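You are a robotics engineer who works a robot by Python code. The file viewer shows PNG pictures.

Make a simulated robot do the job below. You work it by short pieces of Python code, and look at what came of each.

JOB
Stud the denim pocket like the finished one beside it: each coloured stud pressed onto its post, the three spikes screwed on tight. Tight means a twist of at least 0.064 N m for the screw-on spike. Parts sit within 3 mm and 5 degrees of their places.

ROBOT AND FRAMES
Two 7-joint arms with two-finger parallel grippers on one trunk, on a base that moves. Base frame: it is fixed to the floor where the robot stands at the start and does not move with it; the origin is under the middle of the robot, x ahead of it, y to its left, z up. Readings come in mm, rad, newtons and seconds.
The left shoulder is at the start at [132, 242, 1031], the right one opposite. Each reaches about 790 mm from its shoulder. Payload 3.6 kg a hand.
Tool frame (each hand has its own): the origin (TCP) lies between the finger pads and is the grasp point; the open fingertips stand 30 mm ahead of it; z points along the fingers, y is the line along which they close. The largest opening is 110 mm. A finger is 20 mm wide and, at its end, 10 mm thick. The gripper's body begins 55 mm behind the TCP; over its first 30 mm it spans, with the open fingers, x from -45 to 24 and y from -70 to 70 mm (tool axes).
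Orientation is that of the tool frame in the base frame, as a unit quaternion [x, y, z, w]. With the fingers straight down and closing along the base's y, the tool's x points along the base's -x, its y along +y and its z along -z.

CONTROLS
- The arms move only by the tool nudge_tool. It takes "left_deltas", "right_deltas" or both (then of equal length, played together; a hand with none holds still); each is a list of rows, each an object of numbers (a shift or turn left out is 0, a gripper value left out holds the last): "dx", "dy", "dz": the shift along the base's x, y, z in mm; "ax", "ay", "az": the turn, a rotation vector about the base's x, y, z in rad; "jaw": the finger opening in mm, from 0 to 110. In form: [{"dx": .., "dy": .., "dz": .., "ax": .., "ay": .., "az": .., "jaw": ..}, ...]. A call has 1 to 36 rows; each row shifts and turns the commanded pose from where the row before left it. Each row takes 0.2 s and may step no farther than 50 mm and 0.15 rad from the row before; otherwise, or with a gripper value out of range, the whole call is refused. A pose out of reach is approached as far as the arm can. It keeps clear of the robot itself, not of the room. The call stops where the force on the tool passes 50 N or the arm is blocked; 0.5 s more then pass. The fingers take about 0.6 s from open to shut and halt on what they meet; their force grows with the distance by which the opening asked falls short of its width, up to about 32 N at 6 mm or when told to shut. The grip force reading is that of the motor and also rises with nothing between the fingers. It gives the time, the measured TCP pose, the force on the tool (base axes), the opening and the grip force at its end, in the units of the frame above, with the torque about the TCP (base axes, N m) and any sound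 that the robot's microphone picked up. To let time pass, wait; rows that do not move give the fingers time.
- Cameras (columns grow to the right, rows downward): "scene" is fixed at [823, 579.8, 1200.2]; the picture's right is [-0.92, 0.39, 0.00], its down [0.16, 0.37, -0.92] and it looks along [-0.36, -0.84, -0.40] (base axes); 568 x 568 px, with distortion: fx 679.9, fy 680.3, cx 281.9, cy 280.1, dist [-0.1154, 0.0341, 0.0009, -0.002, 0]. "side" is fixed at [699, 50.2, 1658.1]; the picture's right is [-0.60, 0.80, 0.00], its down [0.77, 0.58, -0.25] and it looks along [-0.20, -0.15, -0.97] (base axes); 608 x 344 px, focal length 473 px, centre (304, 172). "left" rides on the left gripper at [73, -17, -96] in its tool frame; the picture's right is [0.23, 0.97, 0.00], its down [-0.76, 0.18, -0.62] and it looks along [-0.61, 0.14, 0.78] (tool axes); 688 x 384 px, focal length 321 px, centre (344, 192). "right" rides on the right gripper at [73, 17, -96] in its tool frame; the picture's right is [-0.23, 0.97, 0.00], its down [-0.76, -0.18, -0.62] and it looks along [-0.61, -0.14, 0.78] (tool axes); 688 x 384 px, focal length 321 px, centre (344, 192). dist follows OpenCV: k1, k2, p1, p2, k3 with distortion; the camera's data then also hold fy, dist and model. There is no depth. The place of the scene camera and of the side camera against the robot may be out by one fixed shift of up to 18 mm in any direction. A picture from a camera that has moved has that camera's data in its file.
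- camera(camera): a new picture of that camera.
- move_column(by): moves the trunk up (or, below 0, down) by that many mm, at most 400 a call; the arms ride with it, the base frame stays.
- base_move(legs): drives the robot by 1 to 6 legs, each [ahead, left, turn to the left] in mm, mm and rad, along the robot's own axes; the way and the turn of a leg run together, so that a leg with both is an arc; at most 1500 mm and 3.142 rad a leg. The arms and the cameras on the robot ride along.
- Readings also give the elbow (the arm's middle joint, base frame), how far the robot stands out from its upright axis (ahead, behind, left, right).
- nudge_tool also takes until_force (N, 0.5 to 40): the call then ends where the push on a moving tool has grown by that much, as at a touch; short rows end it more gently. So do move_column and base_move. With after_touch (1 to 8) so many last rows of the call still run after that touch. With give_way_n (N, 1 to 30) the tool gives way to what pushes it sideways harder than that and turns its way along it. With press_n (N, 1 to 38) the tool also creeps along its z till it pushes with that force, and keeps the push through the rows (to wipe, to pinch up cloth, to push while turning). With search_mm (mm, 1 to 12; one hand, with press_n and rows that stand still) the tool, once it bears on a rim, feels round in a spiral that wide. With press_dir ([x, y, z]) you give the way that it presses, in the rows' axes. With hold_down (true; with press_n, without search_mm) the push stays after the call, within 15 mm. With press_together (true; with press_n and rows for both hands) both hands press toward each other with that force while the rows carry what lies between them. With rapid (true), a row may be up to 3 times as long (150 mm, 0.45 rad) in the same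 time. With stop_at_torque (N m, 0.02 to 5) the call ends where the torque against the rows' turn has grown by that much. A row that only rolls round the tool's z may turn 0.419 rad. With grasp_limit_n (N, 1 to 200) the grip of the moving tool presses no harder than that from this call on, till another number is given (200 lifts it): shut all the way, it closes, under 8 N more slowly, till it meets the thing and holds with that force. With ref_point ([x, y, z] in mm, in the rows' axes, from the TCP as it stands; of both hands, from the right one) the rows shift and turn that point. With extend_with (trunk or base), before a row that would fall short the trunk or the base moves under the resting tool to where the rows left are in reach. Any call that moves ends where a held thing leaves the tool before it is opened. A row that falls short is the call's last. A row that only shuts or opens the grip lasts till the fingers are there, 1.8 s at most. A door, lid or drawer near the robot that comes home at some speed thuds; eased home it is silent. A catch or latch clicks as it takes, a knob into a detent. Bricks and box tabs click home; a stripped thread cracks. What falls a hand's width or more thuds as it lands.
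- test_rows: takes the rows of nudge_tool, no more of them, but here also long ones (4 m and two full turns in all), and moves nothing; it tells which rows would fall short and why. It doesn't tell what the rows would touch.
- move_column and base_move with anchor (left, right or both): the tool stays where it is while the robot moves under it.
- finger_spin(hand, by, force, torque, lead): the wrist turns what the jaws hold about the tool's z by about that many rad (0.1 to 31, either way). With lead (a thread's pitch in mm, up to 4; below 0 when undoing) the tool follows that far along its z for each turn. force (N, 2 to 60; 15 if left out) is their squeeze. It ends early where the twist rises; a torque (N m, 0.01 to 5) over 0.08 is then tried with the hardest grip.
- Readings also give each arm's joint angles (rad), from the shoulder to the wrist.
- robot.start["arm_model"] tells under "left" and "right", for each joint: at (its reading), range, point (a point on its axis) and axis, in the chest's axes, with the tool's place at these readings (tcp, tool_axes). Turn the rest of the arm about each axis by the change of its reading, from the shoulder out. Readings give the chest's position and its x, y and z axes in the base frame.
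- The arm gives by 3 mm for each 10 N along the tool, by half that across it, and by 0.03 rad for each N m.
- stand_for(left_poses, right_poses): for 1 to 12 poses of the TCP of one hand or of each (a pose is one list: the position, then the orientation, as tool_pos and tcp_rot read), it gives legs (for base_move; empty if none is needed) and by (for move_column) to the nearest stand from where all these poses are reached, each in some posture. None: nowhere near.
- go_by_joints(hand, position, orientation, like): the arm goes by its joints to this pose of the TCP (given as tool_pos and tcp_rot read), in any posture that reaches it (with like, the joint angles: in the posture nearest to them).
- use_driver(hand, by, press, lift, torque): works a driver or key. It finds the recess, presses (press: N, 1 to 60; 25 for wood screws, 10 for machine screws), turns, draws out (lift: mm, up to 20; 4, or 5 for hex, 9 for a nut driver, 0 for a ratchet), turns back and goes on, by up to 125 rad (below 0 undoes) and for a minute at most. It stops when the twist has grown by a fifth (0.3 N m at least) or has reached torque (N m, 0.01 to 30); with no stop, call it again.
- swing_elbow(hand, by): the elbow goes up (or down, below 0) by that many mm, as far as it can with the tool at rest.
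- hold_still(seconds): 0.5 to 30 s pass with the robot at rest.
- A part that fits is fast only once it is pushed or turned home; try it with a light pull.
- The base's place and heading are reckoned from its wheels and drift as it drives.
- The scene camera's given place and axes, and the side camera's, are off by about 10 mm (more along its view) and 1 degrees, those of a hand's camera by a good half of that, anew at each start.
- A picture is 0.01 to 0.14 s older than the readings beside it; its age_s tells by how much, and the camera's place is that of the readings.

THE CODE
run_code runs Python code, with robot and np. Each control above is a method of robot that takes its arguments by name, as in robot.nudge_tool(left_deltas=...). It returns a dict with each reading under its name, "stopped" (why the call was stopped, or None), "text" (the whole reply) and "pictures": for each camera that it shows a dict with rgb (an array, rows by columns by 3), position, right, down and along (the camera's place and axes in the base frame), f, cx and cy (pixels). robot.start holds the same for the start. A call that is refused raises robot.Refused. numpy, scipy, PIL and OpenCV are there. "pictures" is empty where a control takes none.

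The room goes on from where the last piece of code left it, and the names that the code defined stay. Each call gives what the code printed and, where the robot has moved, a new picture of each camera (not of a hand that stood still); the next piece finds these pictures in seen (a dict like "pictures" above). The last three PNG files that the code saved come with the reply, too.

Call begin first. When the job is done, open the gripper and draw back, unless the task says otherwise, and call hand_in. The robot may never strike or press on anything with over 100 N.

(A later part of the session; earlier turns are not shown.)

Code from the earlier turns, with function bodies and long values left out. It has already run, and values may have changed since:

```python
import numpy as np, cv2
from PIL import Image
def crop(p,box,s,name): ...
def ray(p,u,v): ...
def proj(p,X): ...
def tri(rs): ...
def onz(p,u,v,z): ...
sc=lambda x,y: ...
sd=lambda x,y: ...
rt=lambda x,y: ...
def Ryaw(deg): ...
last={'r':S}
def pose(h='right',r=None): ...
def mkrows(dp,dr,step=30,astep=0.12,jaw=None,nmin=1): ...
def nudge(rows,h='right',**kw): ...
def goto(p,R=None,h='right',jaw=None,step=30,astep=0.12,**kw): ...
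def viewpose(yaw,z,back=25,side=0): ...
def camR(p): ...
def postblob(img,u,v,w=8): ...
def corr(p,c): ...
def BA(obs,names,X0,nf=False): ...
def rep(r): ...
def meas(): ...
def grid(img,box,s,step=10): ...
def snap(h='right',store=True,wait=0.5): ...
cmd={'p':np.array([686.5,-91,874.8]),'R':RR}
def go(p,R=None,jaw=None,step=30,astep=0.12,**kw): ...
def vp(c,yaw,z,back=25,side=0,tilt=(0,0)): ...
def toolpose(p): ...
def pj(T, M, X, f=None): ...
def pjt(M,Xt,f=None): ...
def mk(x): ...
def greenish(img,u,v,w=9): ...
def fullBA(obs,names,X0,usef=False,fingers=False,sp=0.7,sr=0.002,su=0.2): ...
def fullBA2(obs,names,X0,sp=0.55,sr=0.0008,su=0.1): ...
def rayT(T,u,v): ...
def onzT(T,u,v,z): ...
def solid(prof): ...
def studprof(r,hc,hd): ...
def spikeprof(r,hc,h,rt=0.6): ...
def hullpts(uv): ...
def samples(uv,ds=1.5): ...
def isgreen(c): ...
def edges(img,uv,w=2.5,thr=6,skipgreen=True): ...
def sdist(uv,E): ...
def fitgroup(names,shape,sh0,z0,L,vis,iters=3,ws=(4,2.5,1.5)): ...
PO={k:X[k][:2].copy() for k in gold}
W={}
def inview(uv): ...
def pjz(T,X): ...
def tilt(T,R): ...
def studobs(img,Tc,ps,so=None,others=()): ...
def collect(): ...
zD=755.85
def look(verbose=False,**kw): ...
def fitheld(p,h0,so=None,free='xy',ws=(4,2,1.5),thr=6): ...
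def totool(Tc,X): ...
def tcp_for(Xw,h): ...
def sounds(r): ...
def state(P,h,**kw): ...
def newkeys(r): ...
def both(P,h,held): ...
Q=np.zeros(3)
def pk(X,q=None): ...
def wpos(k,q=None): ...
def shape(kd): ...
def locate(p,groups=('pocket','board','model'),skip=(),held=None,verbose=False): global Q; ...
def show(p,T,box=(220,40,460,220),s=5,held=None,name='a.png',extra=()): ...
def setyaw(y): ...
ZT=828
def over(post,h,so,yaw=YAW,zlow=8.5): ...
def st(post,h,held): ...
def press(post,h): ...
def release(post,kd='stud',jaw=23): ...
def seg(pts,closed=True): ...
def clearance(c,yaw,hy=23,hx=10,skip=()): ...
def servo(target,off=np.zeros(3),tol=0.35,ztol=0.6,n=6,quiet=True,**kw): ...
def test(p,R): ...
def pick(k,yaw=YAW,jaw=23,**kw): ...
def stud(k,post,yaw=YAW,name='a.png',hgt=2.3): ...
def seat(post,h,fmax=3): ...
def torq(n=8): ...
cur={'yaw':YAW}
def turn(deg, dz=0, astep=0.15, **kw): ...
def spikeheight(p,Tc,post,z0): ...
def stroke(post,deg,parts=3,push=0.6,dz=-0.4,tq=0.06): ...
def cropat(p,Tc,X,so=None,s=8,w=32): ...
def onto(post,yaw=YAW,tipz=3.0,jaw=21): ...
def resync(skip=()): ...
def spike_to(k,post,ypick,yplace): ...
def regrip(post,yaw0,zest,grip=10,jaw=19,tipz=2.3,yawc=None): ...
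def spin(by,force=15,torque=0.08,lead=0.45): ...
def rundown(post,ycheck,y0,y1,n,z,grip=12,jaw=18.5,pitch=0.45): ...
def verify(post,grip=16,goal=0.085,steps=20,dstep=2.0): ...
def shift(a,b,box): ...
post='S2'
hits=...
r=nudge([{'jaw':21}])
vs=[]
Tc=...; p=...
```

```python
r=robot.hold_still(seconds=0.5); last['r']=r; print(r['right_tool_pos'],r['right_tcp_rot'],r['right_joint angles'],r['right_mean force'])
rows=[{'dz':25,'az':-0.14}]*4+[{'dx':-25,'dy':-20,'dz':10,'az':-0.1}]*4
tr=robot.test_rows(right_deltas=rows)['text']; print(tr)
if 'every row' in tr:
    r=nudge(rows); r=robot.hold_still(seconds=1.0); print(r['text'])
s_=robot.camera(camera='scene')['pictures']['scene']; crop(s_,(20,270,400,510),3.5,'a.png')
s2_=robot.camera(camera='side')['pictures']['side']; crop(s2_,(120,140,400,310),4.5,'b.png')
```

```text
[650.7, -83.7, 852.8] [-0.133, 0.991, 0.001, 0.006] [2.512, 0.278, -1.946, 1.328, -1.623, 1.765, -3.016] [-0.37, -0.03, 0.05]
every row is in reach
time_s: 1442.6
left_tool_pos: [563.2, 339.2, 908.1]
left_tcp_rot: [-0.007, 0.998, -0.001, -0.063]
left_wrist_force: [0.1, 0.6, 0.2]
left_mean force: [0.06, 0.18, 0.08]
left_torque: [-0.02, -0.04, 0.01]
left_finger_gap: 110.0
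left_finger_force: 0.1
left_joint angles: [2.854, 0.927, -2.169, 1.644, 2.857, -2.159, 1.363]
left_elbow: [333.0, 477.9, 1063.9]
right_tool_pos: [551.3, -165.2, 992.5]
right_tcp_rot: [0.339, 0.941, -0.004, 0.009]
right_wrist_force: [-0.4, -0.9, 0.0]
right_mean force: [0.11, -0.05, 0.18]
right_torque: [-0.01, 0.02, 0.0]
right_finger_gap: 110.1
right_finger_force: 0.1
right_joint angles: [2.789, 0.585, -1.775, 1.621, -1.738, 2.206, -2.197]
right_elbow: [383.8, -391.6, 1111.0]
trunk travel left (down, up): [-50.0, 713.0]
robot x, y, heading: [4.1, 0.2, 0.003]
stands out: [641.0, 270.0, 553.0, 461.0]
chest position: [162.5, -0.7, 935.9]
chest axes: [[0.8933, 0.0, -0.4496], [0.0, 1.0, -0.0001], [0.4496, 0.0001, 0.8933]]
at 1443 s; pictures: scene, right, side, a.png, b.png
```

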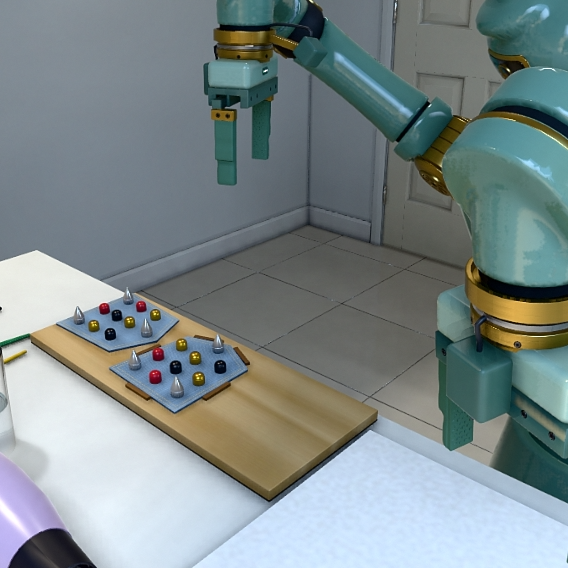

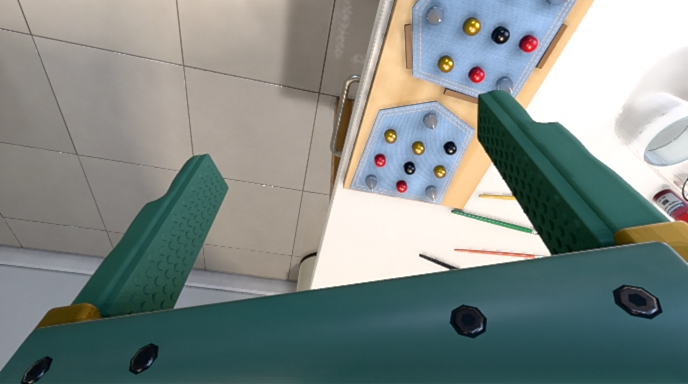

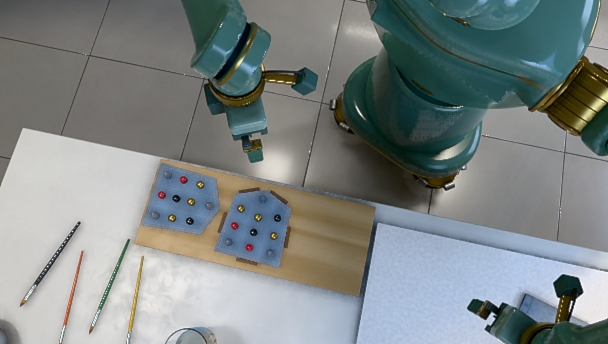

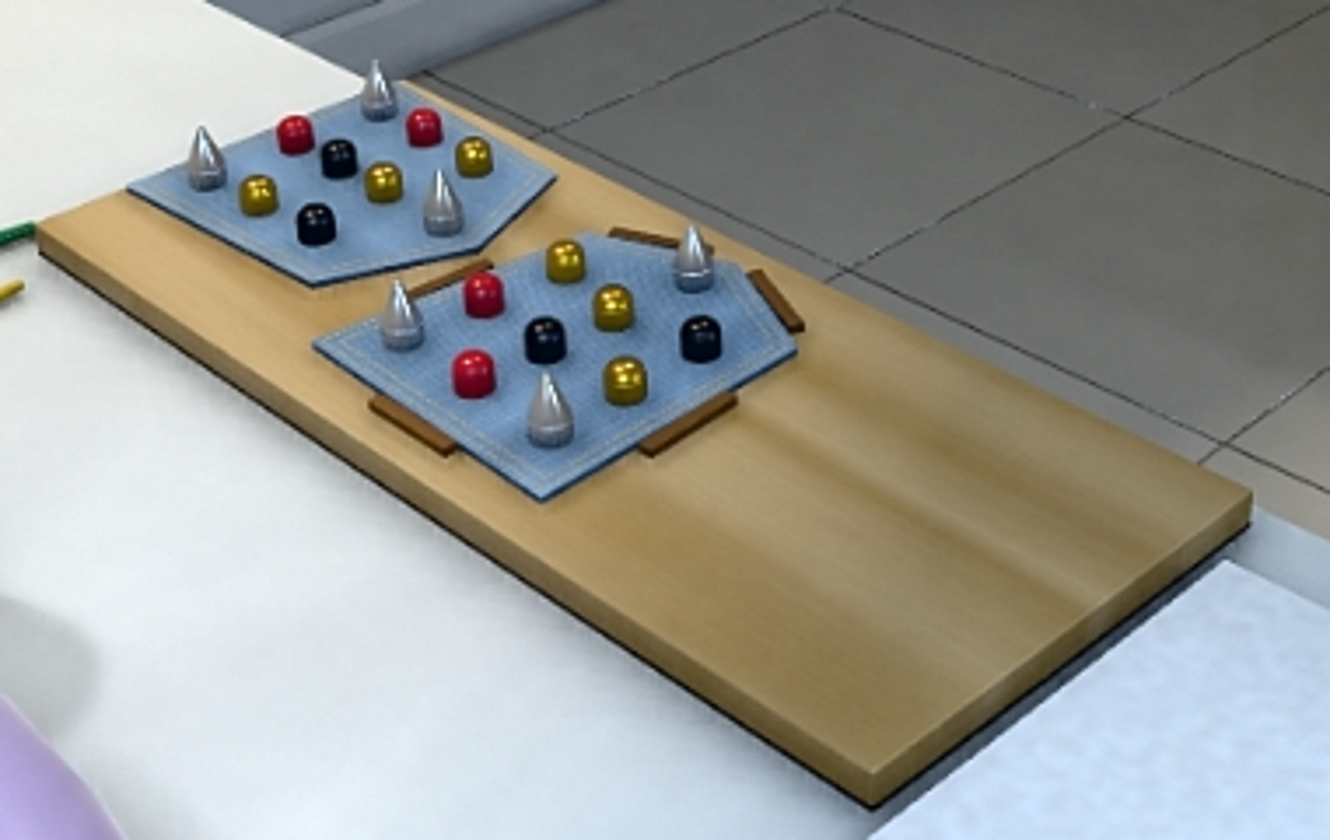

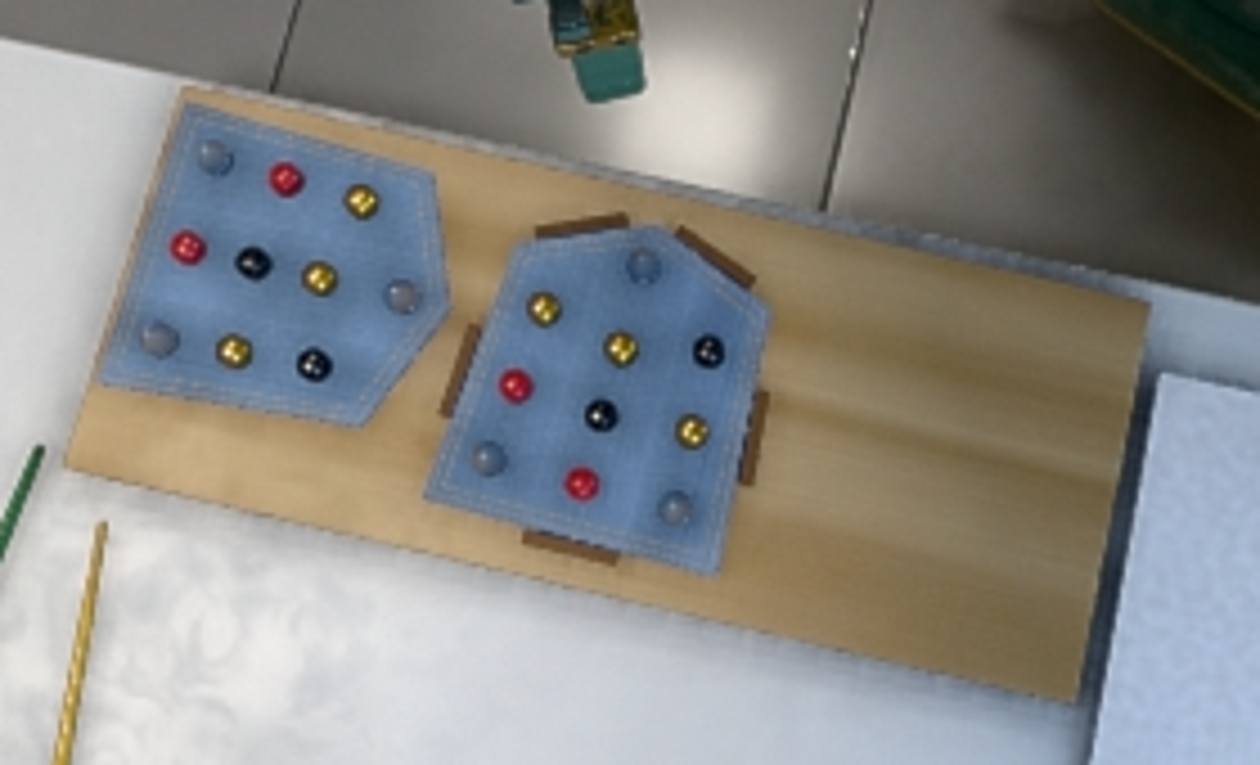

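Request:
hand_in()

```text
Handed in.
```

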